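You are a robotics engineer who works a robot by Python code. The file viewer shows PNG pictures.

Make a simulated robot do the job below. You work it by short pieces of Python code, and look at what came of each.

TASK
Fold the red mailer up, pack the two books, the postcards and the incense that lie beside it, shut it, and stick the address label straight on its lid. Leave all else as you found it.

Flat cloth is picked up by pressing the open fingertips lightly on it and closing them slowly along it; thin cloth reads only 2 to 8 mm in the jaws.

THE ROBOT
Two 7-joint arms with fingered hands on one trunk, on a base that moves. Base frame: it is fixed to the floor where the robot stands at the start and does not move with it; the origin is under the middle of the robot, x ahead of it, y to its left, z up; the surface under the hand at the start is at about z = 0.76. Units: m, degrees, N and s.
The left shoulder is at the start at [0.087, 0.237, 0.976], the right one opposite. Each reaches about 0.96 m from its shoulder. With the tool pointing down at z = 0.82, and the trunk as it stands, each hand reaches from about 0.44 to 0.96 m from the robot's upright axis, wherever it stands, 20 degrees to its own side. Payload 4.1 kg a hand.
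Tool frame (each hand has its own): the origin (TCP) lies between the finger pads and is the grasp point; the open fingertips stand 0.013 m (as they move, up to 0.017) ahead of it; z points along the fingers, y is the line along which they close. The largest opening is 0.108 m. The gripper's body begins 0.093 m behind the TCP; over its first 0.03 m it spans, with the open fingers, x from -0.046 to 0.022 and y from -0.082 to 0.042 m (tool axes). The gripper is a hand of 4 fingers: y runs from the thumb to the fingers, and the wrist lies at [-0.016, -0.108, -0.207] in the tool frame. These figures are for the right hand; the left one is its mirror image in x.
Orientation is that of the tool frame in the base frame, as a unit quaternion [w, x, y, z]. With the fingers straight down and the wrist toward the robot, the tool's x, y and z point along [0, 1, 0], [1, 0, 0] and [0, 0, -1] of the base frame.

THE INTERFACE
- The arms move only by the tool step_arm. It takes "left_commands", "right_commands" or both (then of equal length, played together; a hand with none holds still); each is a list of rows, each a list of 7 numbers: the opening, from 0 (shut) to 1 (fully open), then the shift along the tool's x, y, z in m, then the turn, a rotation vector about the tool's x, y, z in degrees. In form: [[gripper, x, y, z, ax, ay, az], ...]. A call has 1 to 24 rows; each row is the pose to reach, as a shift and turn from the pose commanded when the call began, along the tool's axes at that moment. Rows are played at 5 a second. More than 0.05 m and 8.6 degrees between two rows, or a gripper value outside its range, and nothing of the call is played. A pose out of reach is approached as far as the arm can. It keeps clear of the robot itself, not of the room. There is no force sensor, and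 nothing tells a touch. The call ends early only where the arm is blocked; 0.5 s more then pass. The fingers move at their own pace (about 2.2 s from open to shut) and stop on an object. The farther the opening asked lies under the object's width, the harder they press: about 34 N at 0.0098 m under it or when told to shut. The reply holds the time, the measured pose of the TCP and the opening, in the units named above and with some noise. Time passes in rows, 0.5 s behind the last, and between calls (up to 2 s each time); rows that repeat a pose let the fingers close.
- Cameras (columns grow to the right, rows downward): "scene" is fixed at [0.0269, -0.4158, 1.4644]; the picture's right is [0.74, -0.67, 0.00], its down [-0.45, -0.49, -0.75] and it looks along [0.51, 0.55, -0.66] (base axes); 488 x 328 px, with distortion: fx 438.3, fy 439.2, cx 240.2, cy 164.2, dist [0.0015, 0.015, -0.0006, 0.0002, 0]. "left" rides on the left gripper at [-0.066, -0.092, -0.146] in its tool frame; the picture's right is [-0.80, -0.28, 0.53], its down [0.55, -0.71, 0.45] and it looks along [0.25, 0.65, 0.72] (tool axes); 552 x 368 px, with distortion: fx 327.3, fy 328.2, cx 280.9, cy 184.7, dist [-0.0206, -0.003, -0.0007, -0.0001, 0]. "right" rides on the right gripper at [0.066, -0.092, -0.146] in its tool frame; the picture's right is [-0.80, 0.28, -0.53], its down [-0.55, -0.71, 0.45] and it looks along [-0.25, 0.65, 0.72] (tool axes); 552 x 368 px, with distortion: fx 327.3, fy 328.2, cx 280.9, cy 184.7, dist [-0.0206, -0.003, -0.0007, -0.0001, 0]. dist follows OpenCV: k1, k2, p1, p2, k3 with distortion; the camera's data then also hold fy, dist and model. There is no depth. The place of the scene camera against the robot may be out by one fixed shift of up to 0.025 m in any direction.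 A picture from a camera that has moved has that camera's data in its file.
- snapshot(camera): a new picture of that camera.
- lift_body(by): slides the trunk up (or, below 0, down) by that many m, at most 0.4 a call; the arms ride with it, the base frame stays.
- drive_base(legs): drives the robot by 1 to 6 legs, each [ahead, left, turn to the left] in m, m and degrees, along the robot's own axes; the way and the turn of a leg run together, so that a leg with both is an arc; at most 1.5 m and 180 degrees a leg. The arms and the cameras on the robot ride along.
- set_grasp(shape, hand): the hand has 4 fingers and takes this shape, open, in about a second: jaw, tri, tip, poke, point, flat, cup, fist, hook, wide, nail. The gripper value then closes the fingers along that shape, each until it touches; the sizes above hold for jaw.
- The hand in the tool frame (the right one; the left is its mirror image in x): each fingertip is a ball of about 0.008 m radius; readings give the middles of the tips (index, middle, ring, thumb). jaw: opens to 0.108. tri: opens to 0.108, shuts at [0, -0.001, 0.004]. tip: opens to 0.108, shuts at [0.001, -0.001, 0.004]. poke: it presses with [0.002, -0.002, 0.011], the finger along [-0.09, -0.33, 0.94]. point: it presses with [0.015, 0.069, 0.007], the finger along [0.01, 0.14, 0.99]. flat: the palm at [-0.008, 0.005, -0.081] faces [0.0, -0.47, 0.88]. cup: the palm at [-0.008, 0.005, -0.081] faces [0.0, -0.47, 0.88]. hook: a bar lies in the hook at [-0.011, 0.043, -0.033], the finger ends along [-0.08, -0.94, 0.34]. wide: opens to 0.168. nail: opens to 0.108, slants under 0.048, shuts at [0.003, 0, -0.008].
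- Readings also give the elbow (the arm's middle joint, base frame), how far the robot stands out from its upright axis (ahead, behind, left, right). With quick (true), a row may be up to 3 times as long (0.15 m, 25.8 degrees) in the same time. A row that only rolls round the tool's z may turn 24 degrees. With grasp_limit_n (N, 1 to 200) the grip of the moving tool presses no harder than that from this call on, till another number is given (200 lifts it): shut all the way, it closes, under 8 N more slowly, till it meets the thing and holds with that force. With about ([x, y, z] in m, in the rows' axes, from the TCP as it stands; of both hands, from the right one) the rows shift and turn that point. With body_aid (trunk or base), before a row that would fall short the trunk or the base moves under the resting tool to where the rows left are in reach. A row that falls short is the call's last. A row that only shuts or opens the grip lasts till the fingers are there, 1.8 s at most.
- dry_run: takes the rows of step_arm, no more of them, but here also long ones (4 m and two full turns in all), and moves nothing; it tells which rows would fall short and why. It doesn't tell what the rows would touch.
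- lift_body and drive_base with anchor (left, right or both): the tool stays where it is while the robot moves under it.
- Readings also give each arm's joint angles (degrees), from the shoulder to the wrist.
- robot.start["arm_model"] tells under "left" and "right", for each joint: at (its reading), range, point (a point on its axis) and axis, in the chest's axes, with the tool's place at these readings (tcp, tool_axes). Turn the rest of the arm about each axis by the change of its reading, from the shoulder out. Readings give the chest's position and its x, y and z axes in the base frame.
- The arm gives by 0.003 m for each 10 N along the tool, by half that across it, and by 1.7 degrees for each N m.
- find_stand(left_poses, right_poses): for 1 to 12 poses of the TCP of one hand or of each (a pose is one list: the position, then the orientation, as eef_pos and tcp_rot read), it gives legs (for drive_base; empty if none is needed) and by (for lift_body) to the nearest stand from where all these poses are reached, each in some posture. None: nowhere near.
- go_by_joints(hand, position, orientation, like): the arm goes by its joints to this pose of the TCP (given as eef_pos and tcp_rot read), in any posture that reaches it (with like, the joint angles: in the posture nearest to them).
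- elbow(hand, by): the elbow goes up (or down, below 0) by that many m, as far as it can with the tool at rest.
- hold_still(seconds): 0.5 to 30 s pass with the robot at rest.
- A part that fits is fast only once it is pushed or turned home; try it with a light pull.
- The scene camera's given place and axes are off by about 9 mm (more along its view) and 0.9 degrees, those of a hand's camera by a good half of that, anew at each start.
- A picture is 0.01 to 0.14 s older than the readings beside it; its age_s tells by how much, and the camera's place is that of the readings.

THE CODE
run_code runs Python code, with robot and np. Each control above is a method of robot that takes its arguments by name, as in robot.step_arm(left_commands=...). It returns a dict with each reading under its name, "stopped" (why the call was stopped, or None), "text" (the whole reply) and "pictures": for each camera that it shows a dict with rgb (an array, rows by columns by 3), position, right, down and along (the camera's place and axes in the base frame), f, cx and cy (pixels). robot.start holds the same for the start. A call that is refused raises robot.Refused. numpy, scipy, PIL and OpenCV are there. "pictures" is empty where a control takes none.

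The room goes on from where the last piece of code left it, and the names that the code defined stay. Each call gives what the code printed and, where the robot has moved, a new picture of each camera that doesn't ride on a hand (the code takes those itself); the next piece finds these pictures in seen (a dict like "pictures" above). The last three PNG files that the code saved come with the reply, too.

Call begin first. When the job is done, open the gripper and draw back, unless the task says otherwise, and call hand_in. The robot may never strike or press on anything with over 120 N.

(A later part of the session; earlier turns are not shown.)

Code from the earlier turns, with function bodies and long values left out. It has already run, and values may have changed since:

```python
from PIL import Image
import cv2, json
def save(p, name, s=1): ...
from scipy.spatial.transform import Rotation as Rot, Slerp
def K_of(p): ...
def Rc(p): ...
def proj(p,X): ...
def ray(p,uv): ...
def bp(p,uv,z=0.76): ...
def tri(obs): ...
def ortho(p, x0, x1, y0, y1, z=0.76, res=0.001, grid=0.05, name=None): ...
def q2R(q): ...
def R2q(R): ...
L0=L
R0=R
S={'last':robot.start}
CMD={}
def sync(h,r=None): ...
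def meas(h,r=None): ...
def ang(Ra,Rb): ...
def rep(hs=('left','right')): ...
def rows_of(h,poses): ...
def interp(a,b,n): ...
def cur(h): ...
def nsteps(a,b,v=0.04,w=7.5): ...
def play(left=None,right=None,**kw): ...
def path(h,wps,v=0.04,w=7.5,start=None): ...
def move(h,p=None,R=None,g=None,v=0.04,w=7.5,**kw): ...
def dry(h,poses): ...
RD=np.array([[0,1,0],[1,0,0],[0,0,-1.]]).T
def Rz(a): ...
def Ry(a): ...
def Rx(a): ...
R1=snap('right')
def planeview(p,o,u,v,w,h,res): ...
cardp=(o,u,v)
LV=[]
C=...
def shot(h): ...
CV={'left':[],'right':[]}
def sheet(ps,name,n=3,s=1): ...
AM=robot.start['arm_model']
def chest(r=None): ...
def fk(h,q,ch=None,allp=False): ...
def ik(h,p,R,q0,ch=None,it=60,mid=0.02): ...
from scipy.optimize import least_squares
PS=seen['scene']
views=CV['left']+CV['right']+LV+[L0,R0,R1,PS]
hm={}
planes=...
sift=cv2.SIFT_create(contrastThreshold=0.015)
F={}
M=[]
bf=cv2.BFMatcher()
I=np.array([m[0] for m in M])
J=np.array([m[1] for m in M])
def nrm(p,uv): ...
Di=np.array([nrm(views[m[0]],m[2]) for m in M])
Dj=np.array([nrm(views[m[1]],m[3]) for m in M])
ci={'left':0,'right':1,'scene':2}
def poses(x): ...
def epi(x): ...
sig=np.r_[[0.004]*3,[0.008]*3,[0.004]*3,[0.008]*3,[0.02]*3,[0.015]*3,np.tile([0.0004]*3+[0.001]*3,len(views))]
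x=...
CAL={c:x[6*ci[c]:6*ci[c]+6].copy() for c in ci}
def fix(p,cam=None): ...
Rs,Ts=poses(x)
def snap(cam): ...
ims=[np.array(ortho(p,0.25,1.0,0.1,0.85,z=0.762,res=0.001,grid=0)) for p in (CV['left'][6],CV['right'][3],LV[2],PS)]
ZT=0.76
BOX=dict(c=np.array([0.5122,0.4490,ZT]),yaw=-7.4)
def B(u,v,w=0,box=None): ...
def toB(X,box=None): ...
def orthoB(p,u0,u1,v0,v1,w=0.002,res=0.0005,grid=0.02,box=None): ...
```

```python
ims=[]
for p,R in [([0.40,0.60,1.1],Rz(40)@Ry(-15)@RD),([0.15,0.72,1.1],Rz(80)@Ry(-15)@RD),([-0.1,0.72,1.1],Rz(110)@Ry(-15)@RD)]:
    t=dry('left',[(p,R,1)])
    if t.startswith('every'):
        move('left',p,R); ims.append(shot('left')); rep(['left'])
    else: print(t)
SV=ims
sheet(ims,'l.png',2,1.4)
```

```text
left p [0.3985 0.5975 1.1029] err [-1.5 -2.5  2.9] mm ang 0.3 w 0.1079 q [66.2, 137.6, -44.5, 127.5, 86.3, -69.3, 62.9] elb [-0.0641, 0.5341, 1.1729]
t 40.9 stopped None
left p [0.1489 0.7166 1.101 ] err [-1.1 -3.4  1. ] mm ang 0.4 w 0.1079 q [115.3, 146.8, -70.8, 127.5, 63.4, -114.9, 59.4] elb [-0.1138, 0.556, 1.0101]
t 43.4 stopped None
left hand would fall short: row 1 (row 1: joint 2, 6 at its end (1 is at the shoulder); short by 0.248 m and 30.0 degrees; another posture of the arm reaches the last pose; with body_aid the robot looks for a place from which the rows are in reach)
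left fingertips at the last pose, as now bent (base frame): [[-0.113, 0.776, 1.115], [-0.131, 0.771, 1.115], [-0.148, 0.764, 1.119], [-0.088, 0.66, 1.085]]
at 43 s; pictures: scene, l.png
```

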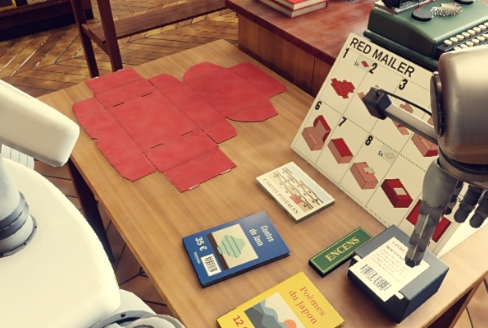

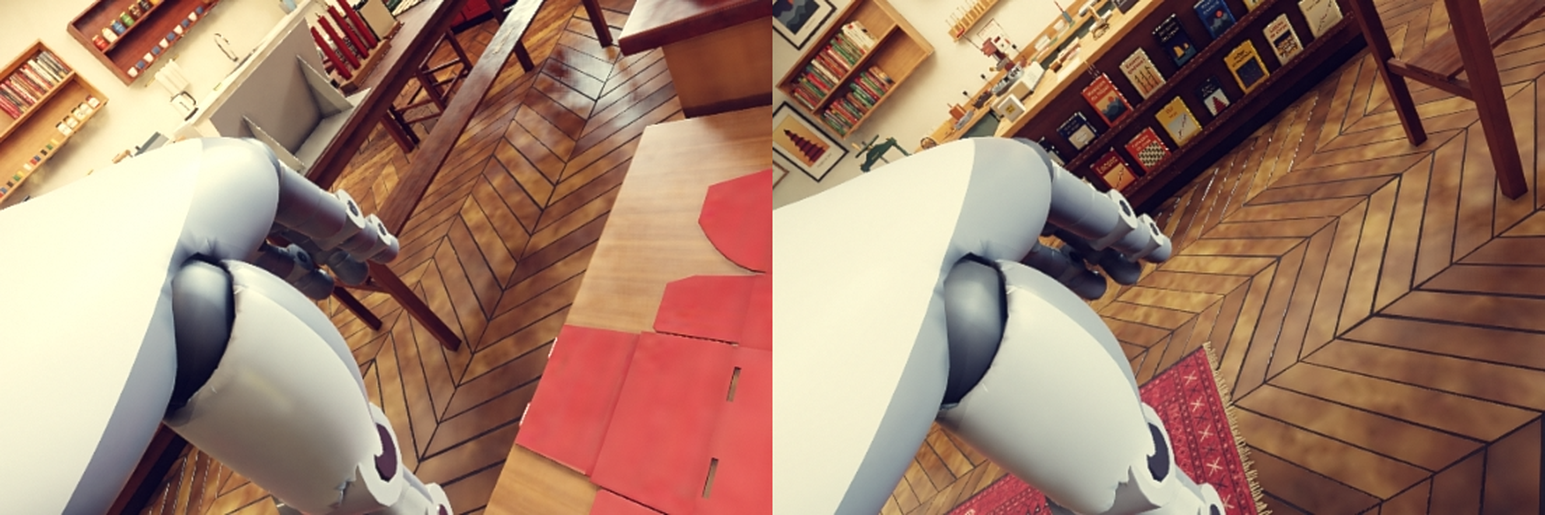

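```python
print(bp(SV[0],[(452/1.4,346/1.4),(378/1.4,328/1.4)],0))
print(bp(SV[1],[((1517-773)/1.4,194/1.4),((1417-773)/1.4,142/1.4),((1150-773)/1.4,212/1.4),((1210-773)/1.4,345/1.4)],0))
move('left',[0.40,0.60,1.1],Rz(40)@Ry(-15)@RD)
move('left',[0.48,0.30,1.05],RD); rep()
```

```text
[[0.9697 1.5694 0.    ]
 [1.0249 2.0175 0.    ]]
[[ 0.9707  1.5433  0.    ]
 [ 1.0268  2.0209  0.    ]
 [-0.0009  3.0937  0.    ]
 [-0.0822  1.8766  0.    ]]
left p [0.4786 0.2979 1.0521] err [-1.4 -2.1  2.1] mm ang 0.6 w 0.1079 q [119.0, 97.8, -77.1, 135.8, 99.3, -82.9, 65.1] elb [0.1694, 0.571, 1.1555]
right p [ 0.4211 -0.3319  1.0494] err [ 1.1 -1.9 -0.6] mm ang 0.2 w 0.1078 q [103.0, 100.4, -61.6, 112.3, -73.3, 95.2, -141.0] elb [0.1616, -0.5823, 1.1312]
t 47.3 stopped None
at 47 s; pictures: scene
```

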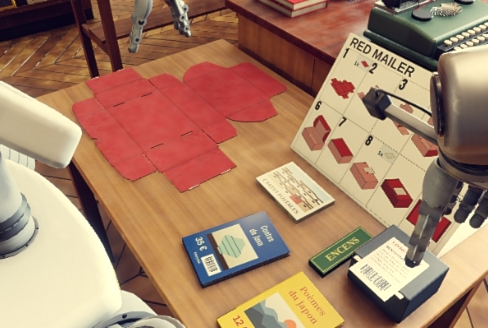

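```python
def rpose(): return np.array(S['last']['robot x, y, heading'],float)
def drive_to(xy,hd,**kw):
    x0,y0,h0=rpose(); d=Rz(h0).T@np.r_[np.array(xy[:2])-[x0,y0],0]
    legs=[[float(d[0]),float(d[1]),0.0]] if np.linalg.norm(d)>0.003 else []
    if abs(hd-h0)>0.5: legs.append([0,0,float(hd-h0)])
    r=robot.drive_base(legs=legs,**kw); S['last']=r; sync('left'); sync('right'); print('base',rpose(),r['stopped'])
move('right',[0.45,-0.30,1.08],RD)
drive_to(B(-0.57,-0.44),-7.4)
drive_to(B(-0.57,0.0),-7.4)
rep(); print(S['last']['text'])
```

```text
base [-0.1089  0.0846 -7.9   ] None
base [-0.0586  0.5217 -7.5   ] None
left p [0.4593 0.7504 1.0529] err [0. 0. 0.] mm ang 0.0 w 0.1079 q [118.9, 98.0, -77.1, 136.0, 99.2, -82.5, 65.2] elb [0.1843, 1.0648, 1.1563]
right p [0.35   0.1592 1.0814] err [0. 0. 0.] mm ang 0.0 w 0.1078 q [105.9, 96.1, -58.7, 112.4, -78.9, 92.6, -135.9] elb [0.0529, -0.0724, 1.1434]
t 53.1 stopped None
time_s: 53.1
left_eef_pos: [0.4593, 0.7504, 1.0529]
left_tcp_rot: [-0.002, 0.752, 0.659, 0.002]
left_grip_width: 0.1079
left_shape: jaw
left_fingertips: [[-0.0087, 0.061, 0.0036], [0.0104, 0.0621, 0.0045], [0.0273, 0.062, -0.0005], [0.0073, -0.0612, 0.0022]]
left_joint angles: [118.9, 98.0, -77.1, 136.0, 99.2, -82.5, 65.2]
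left_elbow: [0.1843, 1.0648, 1.1563]
right_eef_pos: [0.35, 0.1592, 1.0814]
right_tcp_rot: [-0.001, 0.753, 0.658, 0.001]
right_grip_width: 0.1078
right_shape: jaw
right_fingertips: [[0.0096, 0.061, 0.004], [-0.0103, 0.0618, 0.0042], [-0.0288, 0.0621, 0.0003], [-0.0078, -0.0604, 0.0022]]
right_joint angles: [105.9, 96.1, -58.7, 112.4, -78.9, 92.6, -135.9]
right_elbow: [0.0529, -0.0724, 1.1434]
trunk travel left (down, up): [-0.473, 0.467]
robot x, y, heading: [-0.0586, 0.5217, -7.5]
stands out: [0.561, 0.289, 0.644, 0.649]
chest position: [-0.0532, 0.5177, 0.9676]
chest axes: [[0.991, -0.134, -0.0025], [0.134, 0.991, 0.0011], [0.0023, -0.0014, 1.0]]
at 53 s; pictures: scene
```

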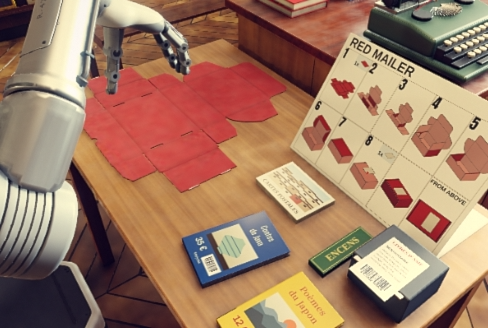

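```python
RB=Rz(-7.4)
def grasp(h,shape):
    r=robot.set_grasp(shape=shape,hand=h); S['last']=r; CMD[h]['g']=1.0; return r
def tips(h): return np.array(S['last'][h+'_fingertips'])
def grip(h,g,n=2,**kw):
    c=CMD[h]; return play(**{h:[(c['p'],c['R'],g)]*n},**kw)
play(left=path('left',[(B(-0.08,0.12,0.25),RB@Ry(10)@RD)]),right=path('right',[(B(-0.05,-0.18,0.2),RB@RD)]))
p=shot('left'); orthoB(p,-0.2,0.44,-0.32,0.16,w=0.003,res=0.001).save('a.png')
for s in ['tri','tip','poke','point','flat','cup','fist','hook','wide','nail']:
    grasp('right',s); print(s,'open',S['last']['right_grip_width'],tips('right').tolist())
    if s in('nail','tip','poke','point','flat','hook','wide'):
        for g in ([0.6,0.4,0.3,0.15,0] if s=='nail' else [0.5,0]):
            grip('right',g); print('    ',g,S['last']['right_grip_width'],tips('right').tolist())
rep()
```

```text
tri open 0.1055 [[0.0101, 0.0613, 0.0042], [-0.0103, 0.0618, 0.0042], [-0.0284, -0.0076, -0.0563], [-0.0078, -0.0604, 0.0022]]
tip open 0.1037 [[0.0012, 0.06, 0.0046], [-0.0108, -0.0038, -0.0459], [-0.0265, -0.0074, -0.0583], [-0.0078, -0.0604, 0.0022]]
     0.5 0.0546 [[0.0007, 0.0339, 0.0034], [-0.0104, -0.0046, -0.0503], [-0.0279, -0.0066, -0.0601], [-0.0027, -0.0349, 0.0028]]
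     0 0.0004 [[0.0035, 0.0011, 0.0033], [-0.0102, -0.0037, -0.0532], [-0.0272, -0.0068, -0.0611], [0.0008, -0.0099, 0.0042]]
poke open 0.0004 [[0.0012, 0.007, 0.0049], [-0.0102, -0.0044, -0.0492], [-0.026, -0.0074, -0.0556], [0.0071, -0.0005, -0.0418]]
     0.5 0.0004 [[0.0029, 0.001, 0.0039], [-0.01, -0.0043, -0.0513], [-0.0267, -0.0083, -0.0598], [0.0062, -0.0023, -0.0459]]
     0 0.0004 [[0.0029, 0.001, 0.0039], [-0.01, -0.0043, -0.0513], [-0.0267, -0.0083, -0.0598], [0.0062, -0.0023, -0.0459]]
point open 0.0004 [[0.0157, 0.0705, -0.001], [-0.0108, -0.0091, -0.0543], [-0.0272, -0.012, -0.06], [0.0106, 0.0367, -0.0291]]
     0.5 0.0004 [[0.0149, 0.068, 0.0005], [-0.0109, -0.0089, -0.0609], [-0.0274, -0.0112, -0.0686], [0.01, 0.034, -0.029]]
     0 0.0004 [[0.0149, 0.068, 0.0005], [-0.0109, -0.0089, -0.0609], [-0.0274, -0.0112, -0.0686], [0.01, 0.034, -0.029]]
flat open 0.1038 [[0.012, 0.0997, -0.0213], [-0.0123, 0.1057, -0.0134], [-0.0357, 0.095, -0.0172], [0.0143, 0.0513, -0.0289]]
     0.5 0.1038 [[0.0128, 0.1042, -0.0259], [-0.0121, 0.1139, -0.0197], [-0.0359, 0.1065, -0.0254], [0.0145, 0.0544, -0.0297]]
     0 0.1038 [[0.0128, 0.1042, -0.0259], [-0.0121, 0.1139, -0.0197], [-0.0359, 0.1065, -0.0254], [0.0145, 0.0544, -0.0297]]
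cup open 0.059 [[0.0199, 0.1059, -0.0281], [-0.011, 0.1183, -0.0248], [-0.0394, 0.1075, -0.0294], [0.0111, 0.0391, -0.0163]]
fist open 0.0002 [[0.008, 0.0167, -0.0194], [-0.0105, -0.0083, -0.0575], [-0.0265, -0.0113, -0.061], [0.0105, 0.0253, -0.0316]]
hook open 0.0399 [[0.0094, 0.0532, -0.013], [-0.0107, 0.0429, -0.0113], [-0.0314, 0.0376, -0.0159], [0.0124, 0.0458, -0.0234]]
     0.5 0.0217 [[0.0088, 0.0528, -0.0165], [-0.0113, 0.0078, -0.0409], [-0.029, 0.0038, -0.0442], [0.0122, 0.0436, -0.0234]]
     0 0.0131 [[0.0068, 0.0502, -0.0164], [-0.0108, -0.0026, -0.0725], [-0.0304, -0.0057, -0.0809], [0.0128, 0.0431, -0.0216]]
wide open 0.1563 [[0.0093, 0.0901, -0.0179], [-0.0101, 0.0821, -0.0144], [-0.0271, 0.0757, -0.0135], [-0.0105, -0.0843, -0.0111]]
     0.5 0.0822 [[0.0077, 0.0495, 0.0032], [-0.0093, 0.0503, 0.004], [-0.0272, 0.0519, 0.0008], [-0.0059, -0.0494, 0.0035]]
     0 0.0 [[0.0114, 0.0022, 0.0042], [-0.0093, 0.0012, 0.002], [-0.0271, 0.0043, 0.0004], [0.002, -0.0036, 0.0026]]
nail open 0.0999 [[0.0022, 0.0568, 0.004], [-0.0101, -0.0044, -0.0498], [-0.0272, -0.0094, -0.0583], [-0.0058, -0.0527, 0.0039]]
     0.6 0.0652 [[0.0003, 0.0392, 0.0015], [-0.0106, -0.004, -0.0519], [-0.0272, -0.0077, -0.0595], [-0.0036, -0.0397, 0.0006]]
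     0.4 0.043 [[-0.0009, 0.0284, -0.0076], [-0.0106, -0.004, -0.0519], [-0.0272, -0.0077, -0.0595], [-0.0012, -0.0298, -0.0089]]
     0.3 0.0328 [[0.0004, 0.0242, -0.0077], [-0.0106, -0.004, -0.0519], [-0.0267, -0.0072, -0.0592], [-0.0005, -0.0248, -0.0086]]
     0.15 0.0144 [[0.0023, 0.0158, -0.0078], [-0.0091, -0.0037, -0.051], [-0.0273, -0.0066, -0.0602], [0.0016, -0.0159, -0.0093]]
     0 0.0 [[0.0045, 0.0038, -0.0079], [-0.0098, -0.0042, -0.055], [-0.0263, -0.0069, -0.064], [0.0029, -0.0044, -0.0098]]
left p [0.449  0.5791 1.0085] err [ 0.6782  0.7958 -1.5   ] mm ang 0.1 w 0.1079 q [119.6, 70.5, -78.1, 131.8, 102.2, -84.2, 87.8] elb [0.3106, 0.9392, 1.2075]
right p [0.442  0.2779 0.9604] err [2.5668 0.961  0.4   ] mm ang 0.3 w 0.0 q [100.9, 74.0, -66.5, 117.3, -95.7, 85.1, -112.6] elb [0.1923, -0.0227, 1.1329]
t 115.9 stopped None
at 116 s; pictures: scene, a.png
```

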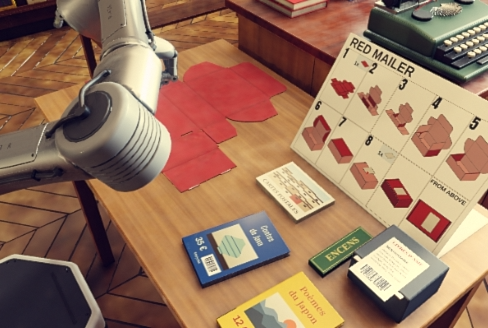

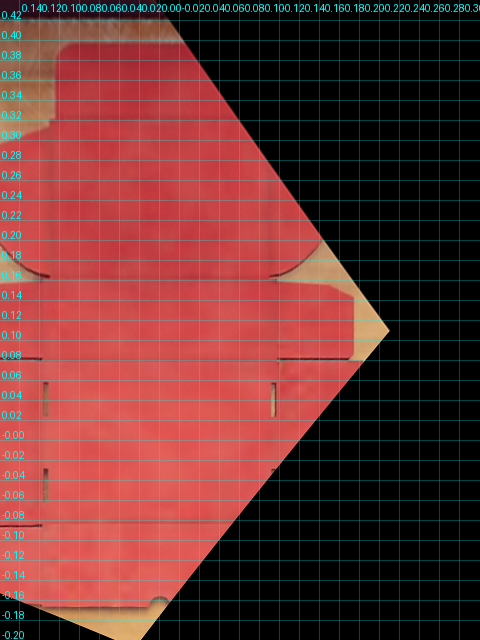

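```python
play(left=path('left',[(B(-0.03,0.02,0.16),RB@Rz(-35)@Ry(-10)@RD)]),right=path('right',[(B(-0.02,-0.16,0.10),RB@RD,0.3)]))
p=shot('left'); save(p,'a.png',2.5)
p=shot('right'); save(p,'b.png',2.5)
rep(); print(tips('right'))
```

```text
left p [0.4862 0.4742 0.919 ] err [ 1.1742  1.5027 -1.    ] mm ang 0.1 w 0.1079 q [100.4, 63.5, -81.7, 138.0, 59.0, -58.9, 76.6] elb [0.3765, 0.9268, 1.1195]
right p [0.4728 0.2942 0.86  ] err [1.0407 1.2915 0.    ] mm ang 0.3 w 0.0318 q [92.5, 67.5, -71.1, 118.9, -108.2, 79.7, -105.6] elb [0.2364, -0.0144, 1.0914]
t 118.7 stopped None
[[ 0.0013  0.0234 -0.0079]
 [-0.0091 -0.0042 -0.0509]
 [-0.0269 -0.0063 -0.0596]
 [ 0.0001 -0.0234 -0.0092]]
at 119 s; pictures: scene, a.png, b.png
```

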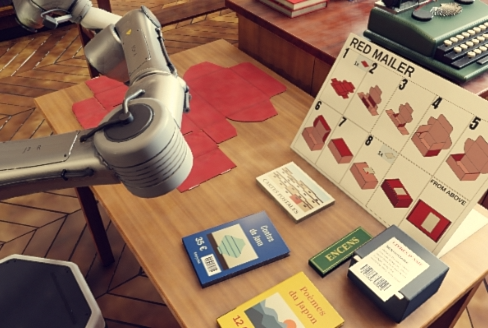

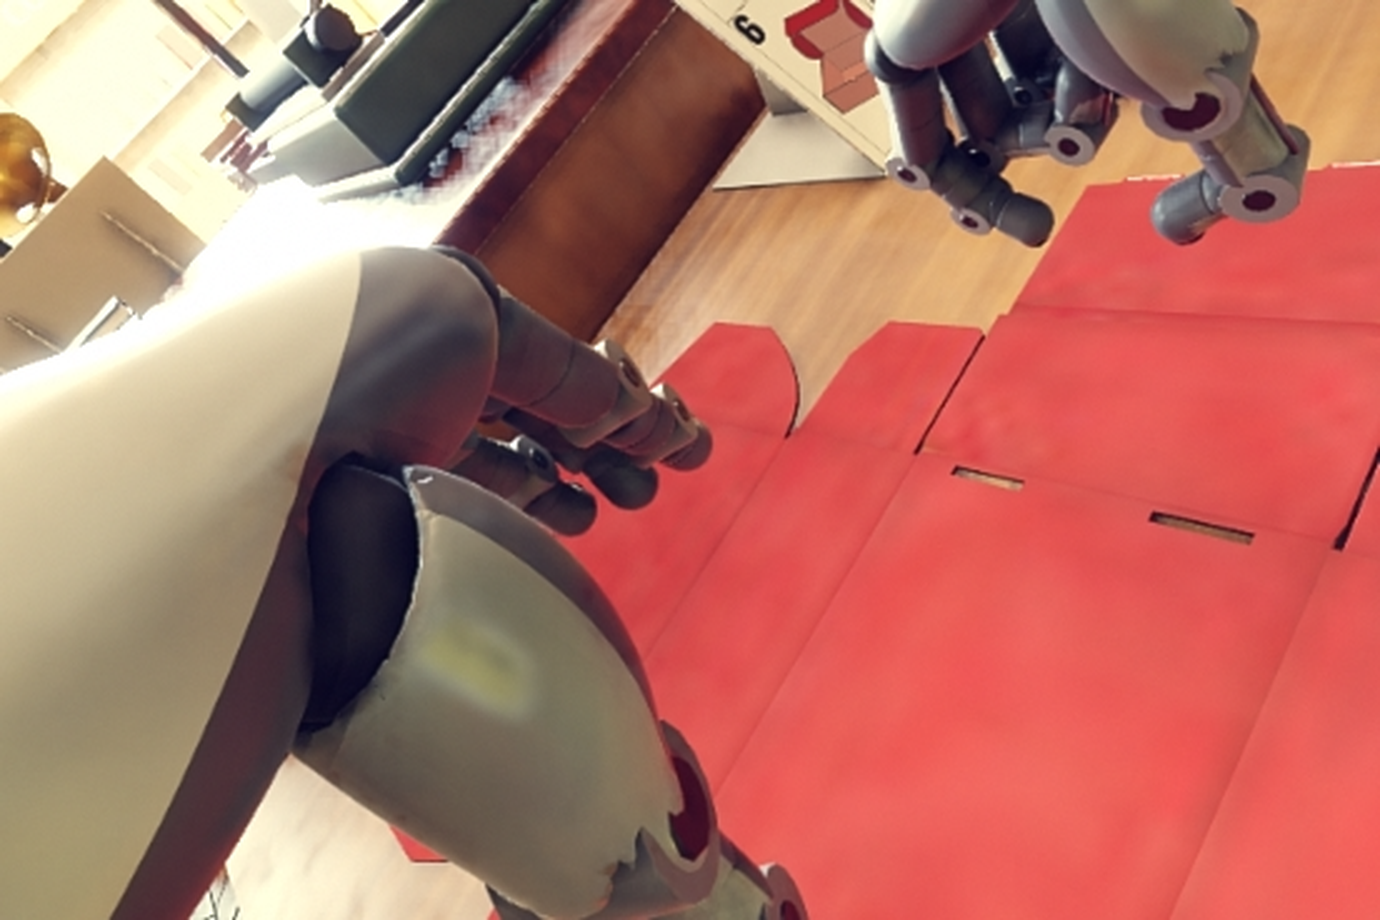

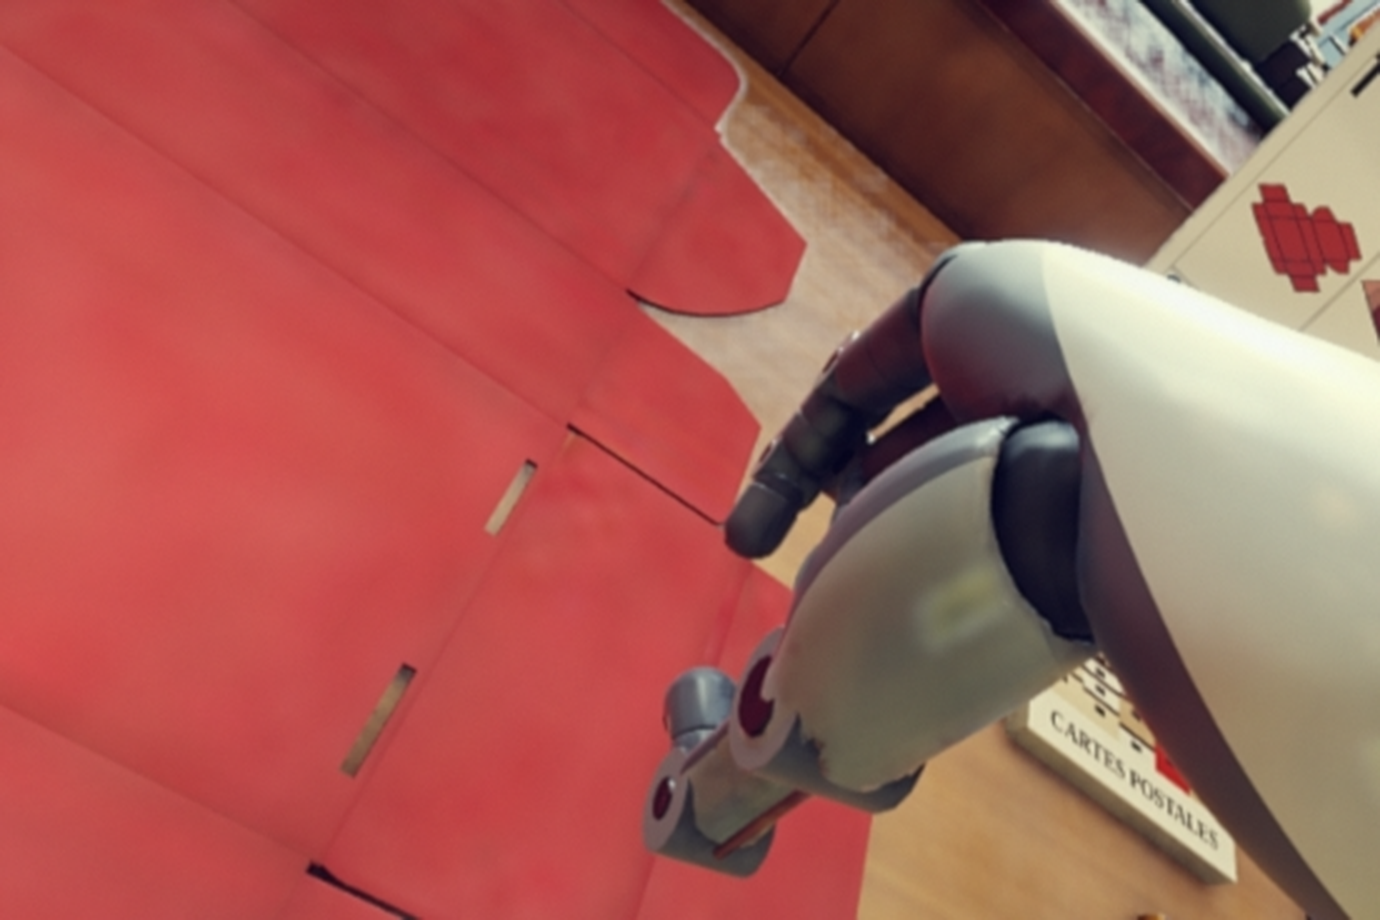

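```python
move('left',B(0.02,0.04,0.06),RB@RD,0.0)
grip('left',0.0,3)
print(tips('left'))
move('left',B(0.02,0.04,0.025))
for w in [0.022,0.020,0.018,0.016,0.014,0.012,0.010]:
    move('left',B(0.02,0.04,w)); p,R=meas('left'); t=tips('left')
    print(w,(toB(p)*1000).round(1),'ang %.2f'%ang(R,CMD['left']['R']),'tip z',((t@R.T+p)[:,2]*1000-760).round(1),t[:,2]*1000)
```

```text
[[-0.0084  0.0584  0.005 ]
 [ 0.0103  0.0256  0.0036]
 [ 0.0279  0.0262 -0.0004]
 [ 0.003  -0.0329  0.0026]]
0.022 [20.5 42.4 21.6] ang 0.18 tip z [16.7 17.3 21.1 18.2] [5.  4.3 0.5 3.4]
0.02 [20.1 41.6 21.4] ang 0.18 tip z [16.5 17.1 20.9 18.7] [5.  4.3 0.5 2.7]
0.018 [20.7 41.1 19.3] ang 0.18 tip z [14.4 15.  18.8 16.3] [5.  4.3 0.5 3. ]
0.016 [20.2 40.5 15.7] ang 0.18 tip z [10.9 11.4 14.6 12.9] [4.9 4.3 1.1 2.8]
0.014 [19.9 40.2 15.3] ang 0.27 tip z [12.1 11.  14.2 12.5] [3.4 4.3 1.  2.8]
0.012 [20.  40.2 15.2] ang 0.27 tip z [11.  10.9 13.6 12.4] [4.3 4.3 1.5 2.8]
0.01 [19.7 40.5 15.9] ang 0.37 tip z [10.5 11.6 14.3 13.1] [5.5 4.3 1.5 2.8]
at 127 s; pictures: scene
```

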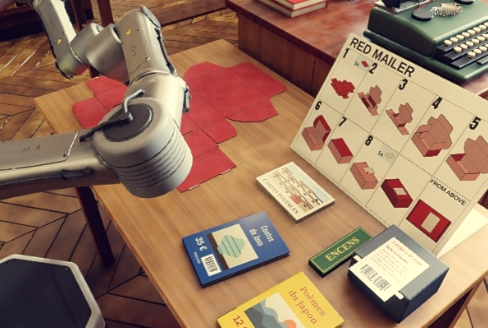

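```python
print(tips('left'),S['last']['left_grip_width'])
move('left',B(0.02,0.04,0.03))
print(tips('left'),S['last']['left_grip_width'])
def look(cams=('left','right'),s=2):
    out={}
    for c in cams:
        p=snap(c); out[c]=p; save(p,c+'.png',s if c!='scene' else 3)
    S['pics']=out; return out
look(); print(S['last']['text'])
```

```text
[[-0.0076  0.0257  0.0055]
 [ 0.0096  0.0039  0.0043]
 [ 0.027   0.0041  0.0015]
 [-0.0018 -0.0021  0.0028]] 0.003
[[-0.0075  0.0134  0.0047]
 [ 0.0096  0.0039  0.0043]
 [ 0.027   0.0041  0.0015]
 [-0.0015 -0.003   0.0028]] 0.0
time_s: 127.8
left_eef_pos: [0.5366, 0.4872, 0.7913]
left_tcp_rot: [0.001, 0.752, 0.659, 0.001]
left_grip_width: 0.0
left_shape: jaw
left_fingertips: [[-0.0075, 0.0134, 0.0047], [0.0096, 0.0039, 0.0043], [0.027, 0.0041, 0.0015], [-0.0015, -0.003, 0.0028]]
left_joint angles: [94.2, 49.6, -91.6, 128.3, 53.4, -78.9, 106.5]
left_elbow: [0.4263, 0.8529, 1.0679]
right_eef_pos: [0.4718, 0.2933, 0.8595]
right_tcp_rot: [0.0, 0.753, 0.658, 0.0]
right_grip_width: 0.0318
right_shape: nail
right_fingertips: [[0.0013, 0.0234, -0.0079], [-0.0091, -0.0042, -0.0509], [-0.0269, -0.0063, -0.0596], [0.0001, -0.0234, -0.0092]]
right_joint angles: [92.4, 67.5, -71.2, 119.0, -108.4, 79.6, -105.4]
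right_elbow: [0.2342, -0.0133, 1.0891]
left joints allow a turn about the tool's z of: [250.0, -80.0]
trunk travel left (down, up): [-0.473, 0.467]
robot x, y, heading: [-0.0586, 0.5215, -7.5]
stands out: [0.64, 0.289, 0.47, 0.56]
chest position: [-0.0524, 0.5182, 0.968]
chest axes: [[0.9909, -0.1342, -0.0039], [0.1342, 0.9909, 0.0005], [0.0038, -0.001, 1.0]]
at 128 s; pictures: scene, left.png, right.png
```

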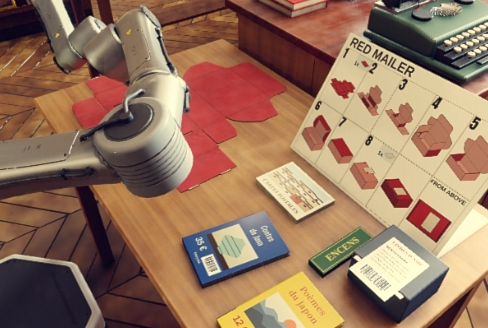

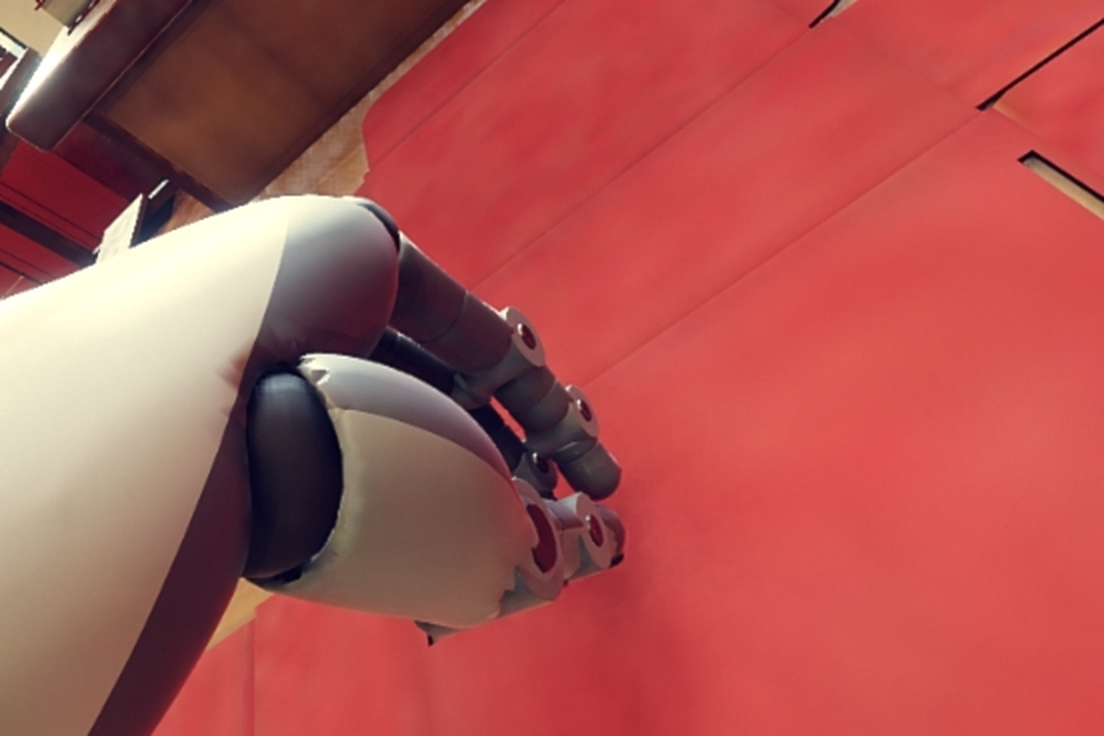

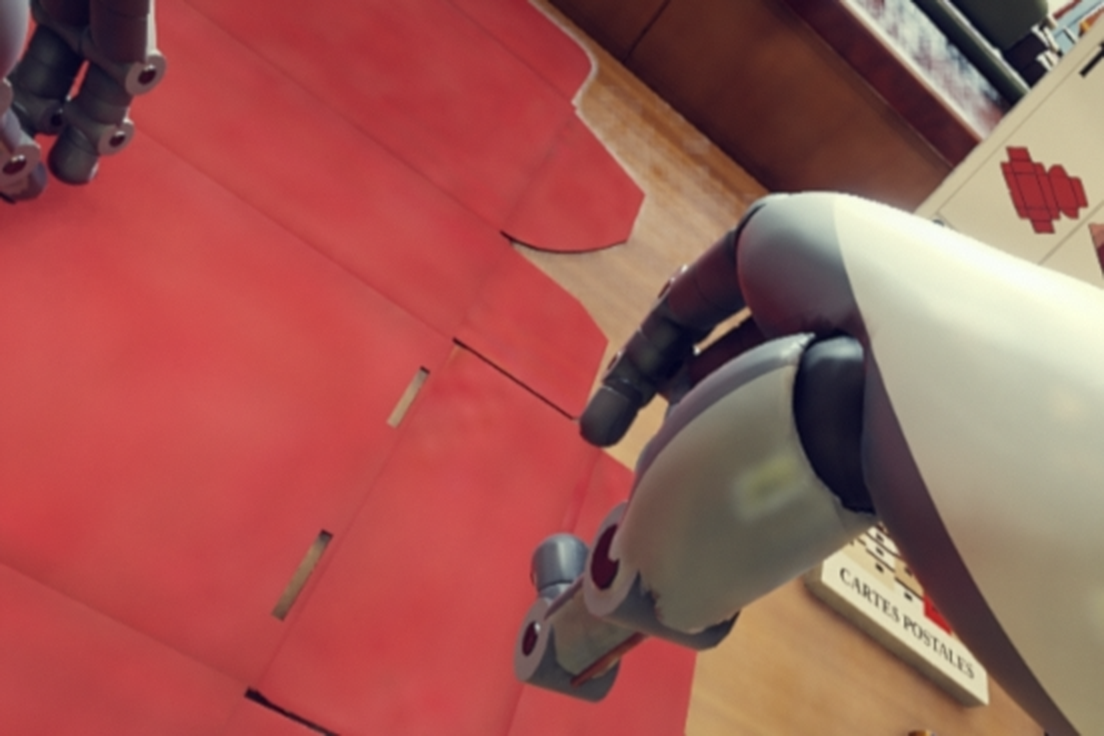

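```python
play(left=path('left',[(B(0.0,0.12,0.2),RB@Rz(-30)@RD)]),right=path('right',[(B(-0.10,-0.30,0.32),RB@RD)]))
q=np.array(S['last']['right_joint angles']); like=q.copy(); like[4]+=180; like[5]*=-1; like[6]+=180
print(q,like, fk('right',like)[0],meas('right')[0])
try:
    r=robot.go_by_joints(hand='right',position=list(map(float,CMD['right']['p'])),orientation=R2q(CMD['right']['R']),like=list(map(float,like))); S['last']=r; sync('right'); rep()
except robot.Refused as e: print(e)
```

```text
[ 104.5   92.6  -58.3  110.   -81.2   92.3 -135.6] [104.5  92.6 -58.3 110.   98.8 -92.3  44.4] [0.43   0.0623 1.1375] [0.3763 0.1649 1.0788]
left p [0.5292 0.5708 0.9593] err [ 1.5445  2.7995 -0.7   ] mm ang 0.2 w 0.0 q [105.2, 73.5, -79.5, 128.8, 85.9, -61.6, 55.0] elb [0.3271, 0.9714, 1.1465]
right p [0.3731 0.1642 1.0798] err [0. 0. 0.] mm ang 0.0 w 0.0323 q [103.1, 95.0, -53.2, 132.9, 102.4, -90.8, 65.3] elb [0.0573, -0.0718, 1.143]
t 135.2 stopped None
at 135 s; pictures: scene
```

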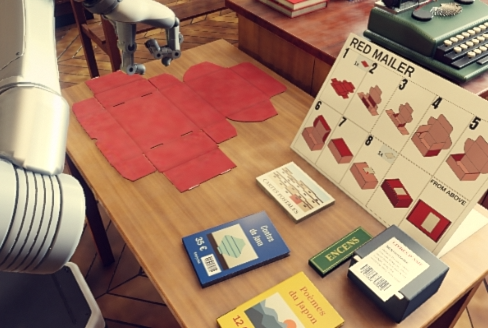

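```python
drive_to(B(-0.655,0.0),-7.5)
RL90=RB@Rz(-80)@RD
print(dry('left',path('left',[(B(0.03,0.06,0.10),RL90),(B(0.03,0.06,0.012),RL90)],v=1,w=180)))
Rn=RB@Ry(-8)@RD
print(dry('right',path('right',[(B(-0.16,-0.06,0.10),Rn),(B(-0.16,-0.06,0.004),Rn),(B(-0.05,-0.06,0.08),Rn)],v=1,w=180)))
play(left=path('left',[(B(0.03,0.06,0.10),RL90),(B(0.03,0.06,0.03),RL90)]),right=path('right',[(B(-0.17,-0.06,0.14),Rn),(B(-0.17,-0.06,0.04),Rn)]))
rep(); look(); print(tips('left'),tips('right'))
```

```text
base [-0.1342  0.5301 -7.8   ] None
every row is in reach
left fingertips at the last pose, as now bent (base frame): [[0.537, 0.496, 0.767], [0.559, 0.51, 0.772], [0.576, 0.501, 0.77], [0.544, 0.488, 0.776]]
right hand would fall short: row 1, 2, 3 (row 1: joint 4 at its end (1 is at the shoulder); short by 0.215 m and 5.0 degrees; another posture of the arm reaches the last pose; with body_aid the robot looks for a place from which the rows are in reach)
right fingertips at the last pose, as now bent (base frame): [[0.477, 0.393, 0.849], [0.443, 0.386, 0.888], [0.436, 0.37, 0.896], [0.43, 0.398, 0.844]]
left p [0.5062 0.5385 0.9031] err [-43.4779  33.8636 113.1   ] mm ang 21.3 w 0.0 q [96.9, 65.0, -77.1, 114.9, 98.4, -51.5, 14.8] elb [0.2951, 0.948, 1.1104]
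right p [0.3123 0.2698 1.0073] err [ -23.5882 -141.595   207.3   ] mm ang 5.0 w 0.0323 q [76.8, 65.9, -21.6, 146.2, 89.8, -115.6, 88.1] elb [0.1469, -0.0228, 1.0394]
t 141.6 stopped None
[[-0.0129  0.0075  0.0052]
 [ 0.009  -0.005  -0.0008]
 [ 0.027   0.0041  0.0015]
 [-0.0062  0.0151 -0.004 ]] [[ 0.0013  0.0234 -0.0079]
 [-0.0091 -0.0042 -0.0509]
 [-0.0269 -0.0063 -0.0596]
 [ 0.0001 -0.0234 -0.0092]]
at 142 s; pictures: scene, left.png, right.png
```

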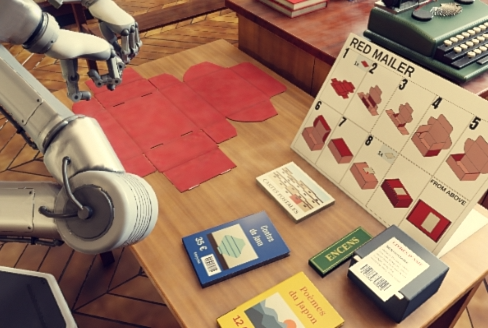

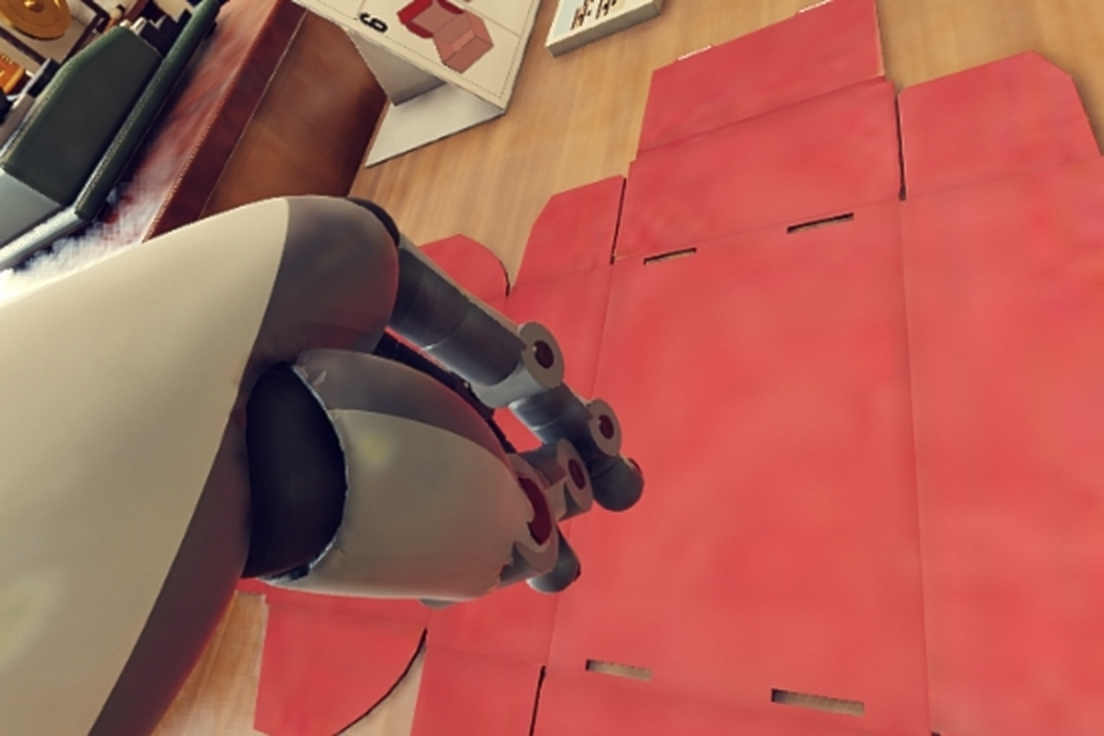

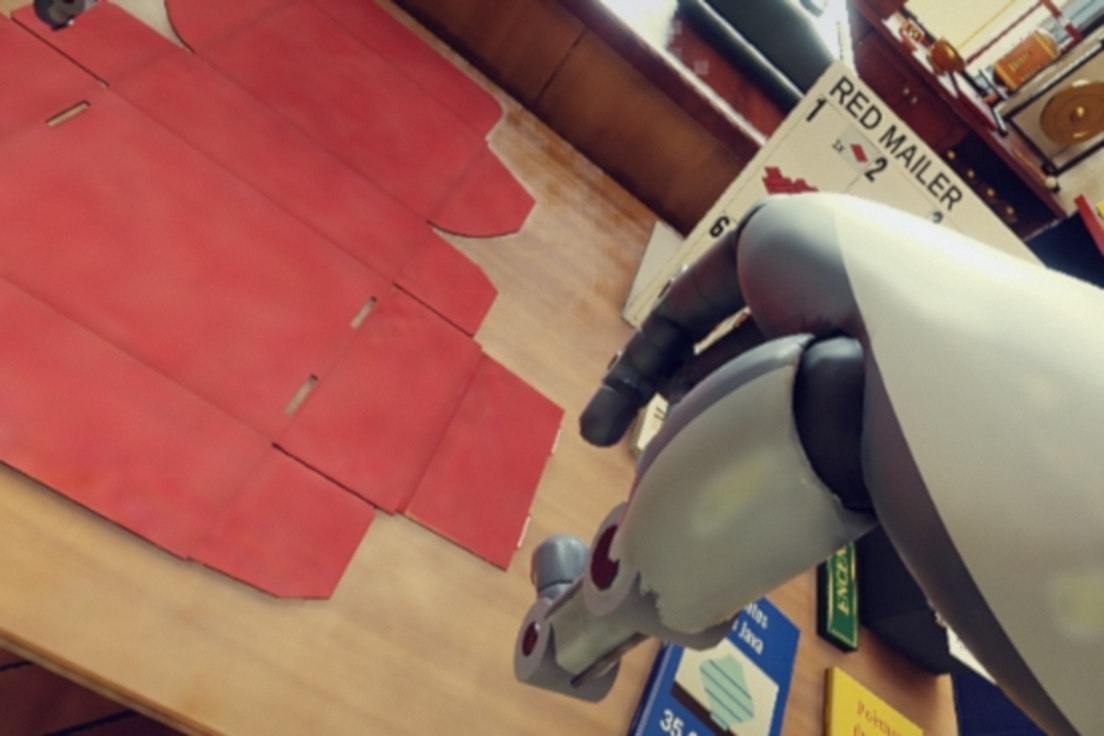

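```python
print(S['last']['text'][:900])
sync('left');sync('right')
def play(left=None,right=None,check=True,**kw):
    seq={h:list(s) for h,s in (('left',left),('right',right)) if s}
    n=max(len(s) for s in seq.values())
    for h in seq: seq[h]+= [seq[h][-1]]*(n-len(seq[h]))
    i=0
    while i<n:
        j=min(n,i+24)
        args={h+'_commands':rows_of(h,seq[h][i:j]) for h in seq}
        if check:
            t=robot.dry_run(**args)['text']
            if not t.startswith('every row'): raise RuntimeError('DRY chunk %d: '%i+t.split('\n')[0]+' || '+' '.join(l for l in t.split('\n')[1:] if 'fingertips' not in l))
        r=robot.step_arm(**args,**kw); S['last']=r
        for h in seq:
            p,R,g=seq[h][j-1]; CMD[h]=dict(p=np.array(p,float),R=R.copy(),g=g)
        extra=[l for l in r['text'].split('\n') if 'short' in l or 'block' in l]
        if r['stopped'] or extra:
            for h in seq: sync(h)
            raise RuntimeError('STOPPED: %s %s'%(r['stopped'],extra))
        i=j
    return True
def margin(h,q):
    rng=np.array(AM[h]['range']); return np.minimum(q-rng[:,0],rng[:,1]-q)
tests=[((-0.16,-0.05,0.0),0,-8),((-0.16,-0.05,0.15),0,0),((0,-0.28,0),90,0),((0,-0.1,0.15),90,0),((0,-0.05,0.0),80,0),((0.24,-0.18,0),80,0),((-0.1,-0.1,0.05),45,-30),((0.1,-0.05,0.25),0,0),((0,-0.1,0.1),-45,0)]
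for dist in (0.655,0.72):
  for hz in (0.968,1.1,1.2,1.3):
    ch=(B(-dist,0)*[1,1,0]+[0,0,hz],RB); out=[]
    for (u,v,w),yaw,pit in tests:
        q,e,a,_=ik('right',B(u,v,w),RB@Rz(yaw)@Ry(pit)@RD,[90,65,-55,110,95,-80,60-yaw],ch,it=40)
        m=margin('right',q); out.append('%s%d:%d'%('' if e<0.002 else 'X',m.argmin()+1,m.min()))
    print(dist,hz,out)
```

```text
time_s: 141.6
left_eef_pos: [0.5062, 0.5385, 0.9031]
left_tcp_rot: [0.001, 0.978, 0.207, 0.0]
left_grip_width: 0.0
left_shape: jaw
left_fingertips: [[-0.0129, 0.0075, 0.0052], [0.009, -0.005, -0.0008], [0.027, 0.0041, 0.0015], [-0.0062, 0.0151, -0.004]]
left_joint angles: [96.9, 65.0, -77.1, 114.9, 98.4, -51.5, 14.8]
left_elbow: [0.2951, 0.948, 1.1104]
right_eef_pos: [0.3123, 0.2698, 1.0073]
right_tcp_rot: [0.02, 0.752, 0.659, 0.017]
right_grip_width: 0.0323
right_shape: nail
right_fingertips: [[0.0013, 0.0234, -0.0079], [-0.0091, -0.0042, -0.0509], [-0.0269, -0.0063, -0.0596], [0.0001, -0.0234, -0.0092]]
right_joint angles: [76.8, 65.9, -21.6, 146.2, 89.8, -115.6, 88.1]
right_elbow: [0.1469, -0.0228, 1.0394]
right hand out of reach, approached as far as the arm can: row 4 (row 4: joint 4, 6 at its end (1 is at the shoulder); short by 0.031 m and 1.0 degrees)
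left joints allow a turn abo
0.655 0.968 ['X4:2', '4:2', '6:38', '6:36', '4:46', 'X4:18', '4:5', '6:34', '6:21']
0.655 1.1 ['4:10', 'X4:2', '6:45', '6:45', '4:51', 'X4:18', '4:16', '6:38', '6:20']
0.655 1.2 ['4:23', '4:6', '6:49', '6:51', '2:58', 'X4:24', '4:28', '6:42', '6:20']
0.655 1.3 ['6:37', '4:16', '6:50', '6:56', '2:49', 'X4:28', '4:43', '6:46', '6:22']
0.72 0.968 ['4:9', '4:13', '6:32', '6:31', '6:48', 'X4:18', '4:16', '6:36', '6:22']
0.72 1.1 ['4:19', '4:11', '6:38', '6:40', '2:56', 'X4:18', '4:25', '6:42', '6:23']
0.72 1.2 ['4:32', '4:16', '6:40', '6:45', '2:49', 'X4:21', '4:37', '6:47', '6:25']
0.72 1.3 ['6:43', '4:25', 'X4:13', '6:50', '4:31', 'X4:24', '4:52', '2:50', '6:29']
at 142 s; pictures: none, as the robot has not moved
```

```python
def lift(by,**kw):
    r=robot.lift_body(by=by,**kw); S['last']=r; sync('left'); sync('right'); print('chest',r['chest position'],r['stopped'])
grip('left',0.25)
lift(0.26,anchor='both'); rep()
play(left=path('left',[(B(0.03,0.06,0.10),RL90),(B(0.03,0.06,0.03),RL90)]),right=path('right',[(B(-0.17,-0.06,0.14),Rn),(B(-0.17,-0.06,0.04),Rn)]))
rep(); look(); print(tips('left'),tips('right'))
```

```text
chest [-0.1154, 0.5287, 0.97] None
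left p [0.5061 0.5385 0.9031] err [0. 0. 0.] mm ang 0.0 w 0.0254 q [96.9, 65.0, -77.1, 114.9, 98.4, -51.5, 14.8] elb [0.2951, 0.948, 1.1104]
right p [0.3124 0.2701 1.0077] err [0. 0. 0.] mm ang 0.0 w 0.0323 q [76.9, 65.9, -21.6, 146.1, 89.7, -115.6, 88.0] elb [0.1487, -0.0221, 1.0401]
t 146.2 stopped None
Traceback (most recent call last):
  File "code22", line 6, in <module>
    play(left=path('left',[(B(0.03,0.06,0.10),RL90),(B(0.03,0.06,0.03),RL90)]),right=path('right',[(B(-0.17,-0.06,0.14),Rn),(B(-0.17,-0.06,0.04),Rn)]))
    ~~~~^^^^^^^^^^^^^^^^^^^^^^^^^^^^^^^^^^^^^^^^^^^^^^^^^^^^^^^^^^^^^^^^^^^^^^^^^^^^^^^^^^^^^^^^^^^^^^^^^^^^^^^^^^^^^^^^^^^^^^^^^^^^^^^^^^^^^^^^^^^^^^^
  File "code21", line 14, in play
    if not t.startswith('every row'): raise RuntimeError('DRY chunk %d: '%i+t.split('\n')[0]+' || '+' '.join(l for l in t.split('\n')[1:] if 'fingertips' not in l))
                                      ^^^^^^^^^^^^^^^^^^^^^^^^^^^^^^^^^^^^^^^^^^^^^^^^^^^^^^^^^^^^^^^^^^^^^^^^^^^^^^^^^^^^^^^^^^^^^^^^^^^^^^^^^^^^^^^^^^^^^^^^^^^^^^
RuntimeError: DRY chunk 0: right hand would fall short: row 1, 2, 3, 4, 5, 6, 7, 8 (row 1: joint 4, 6 at its end (1 is at the shoulder); short by 0.034 m and 1.0 degrees; another posture of the arm reaches the last pose; with body_aid the robot looks for a place from which the rows are in reach) ||
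at 146 s; pictures: scene
```

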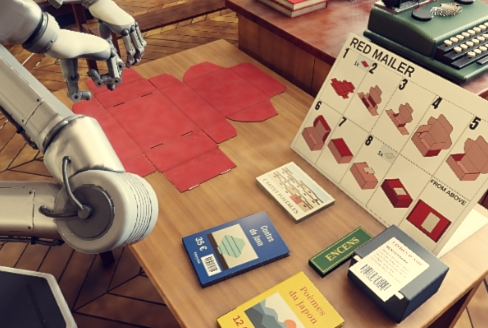

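```python
move('right',B(-0.05,-0.22,0.18),RB@RD)
lift(0.26)
drive_to(B(-0.68,0.0),-7.5)
play(left=path('left',[(B(0.0,0.12,0.2),RL90)]),right=path('right',[(B(-0.08,-0.18,0.16),Rn)]))
rep()
play(left=path('left',[(B(0.03,0.06,0.10),RL90),(B(0.03,0.06,0.03),RL90)]),right=path('right',[(B(-0.17,-0.06,0.10),Rn),(B(-0.17,-0.06,0.04),Rn)]))
rep(); look(); print(tips('left'),tips('right'))
```

```text
chest [-0.1124, 0.5286, 1.231] None
base [-0.1626  0.5399 -7.6   ] None
left p [0.5273 0.5663 0.9588] err [-0.3555 -1.7005 -1.2   ] mm ang 0.2 w 0.0254 q [76.8, 55.3, -77.0, 98.3, 106.0, -47.1, -29.3] elb [0.298, 0.9353, 1.2456]
right p [0.4101 0.28   0.9174] err [ 0.4169 -0.8028 -2.6   ] mm ang 0.2 w 0.0323 q [42.9, 55.0, -63.9, 130.5, 15.7, -82.8, 82.2] elb [0.0825, -0.0049, 1.0811]
t 155.9 stopped None
left p [0.5508 0.5018 0.7899] err [ 1.1221 -2.8364 -0.1   ] mm ang 0.5 w 0.0254 q [67.4, 35.8, -80.2, 75.7, 101.9, -40.3, -39.5] elb [0.3205, 0.8427, 1.1377]
right p [0.3351 0.4095 0.7981] err [-0.7882 -1.895  -1.9   ] mm ang 0.2 w 0.0323 q [35.7, 35.0, -80.6, 123.0, -6.5, -91.9, 91.6] elb [0.0835, 0.0917, 0.9682]
t 158.3 stopped None
[[-0.0093  0.0202  0.0039]
 [ 0.01    0.0211  0.0041]
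 [ 0.0269  0.0219  0.    ]
 [ 0.0023 -0.0225  0.0029]] [[ 0.0013  0.0234 -0.0079]
 [-0.0091 -0.0042 -0.0509]
 [-0.0269 -0.0063 -0.0596]
 [ 0.0001 -0.0234 -0.0092]]
at 158 s; pictures: scene, left.png, right.png
```

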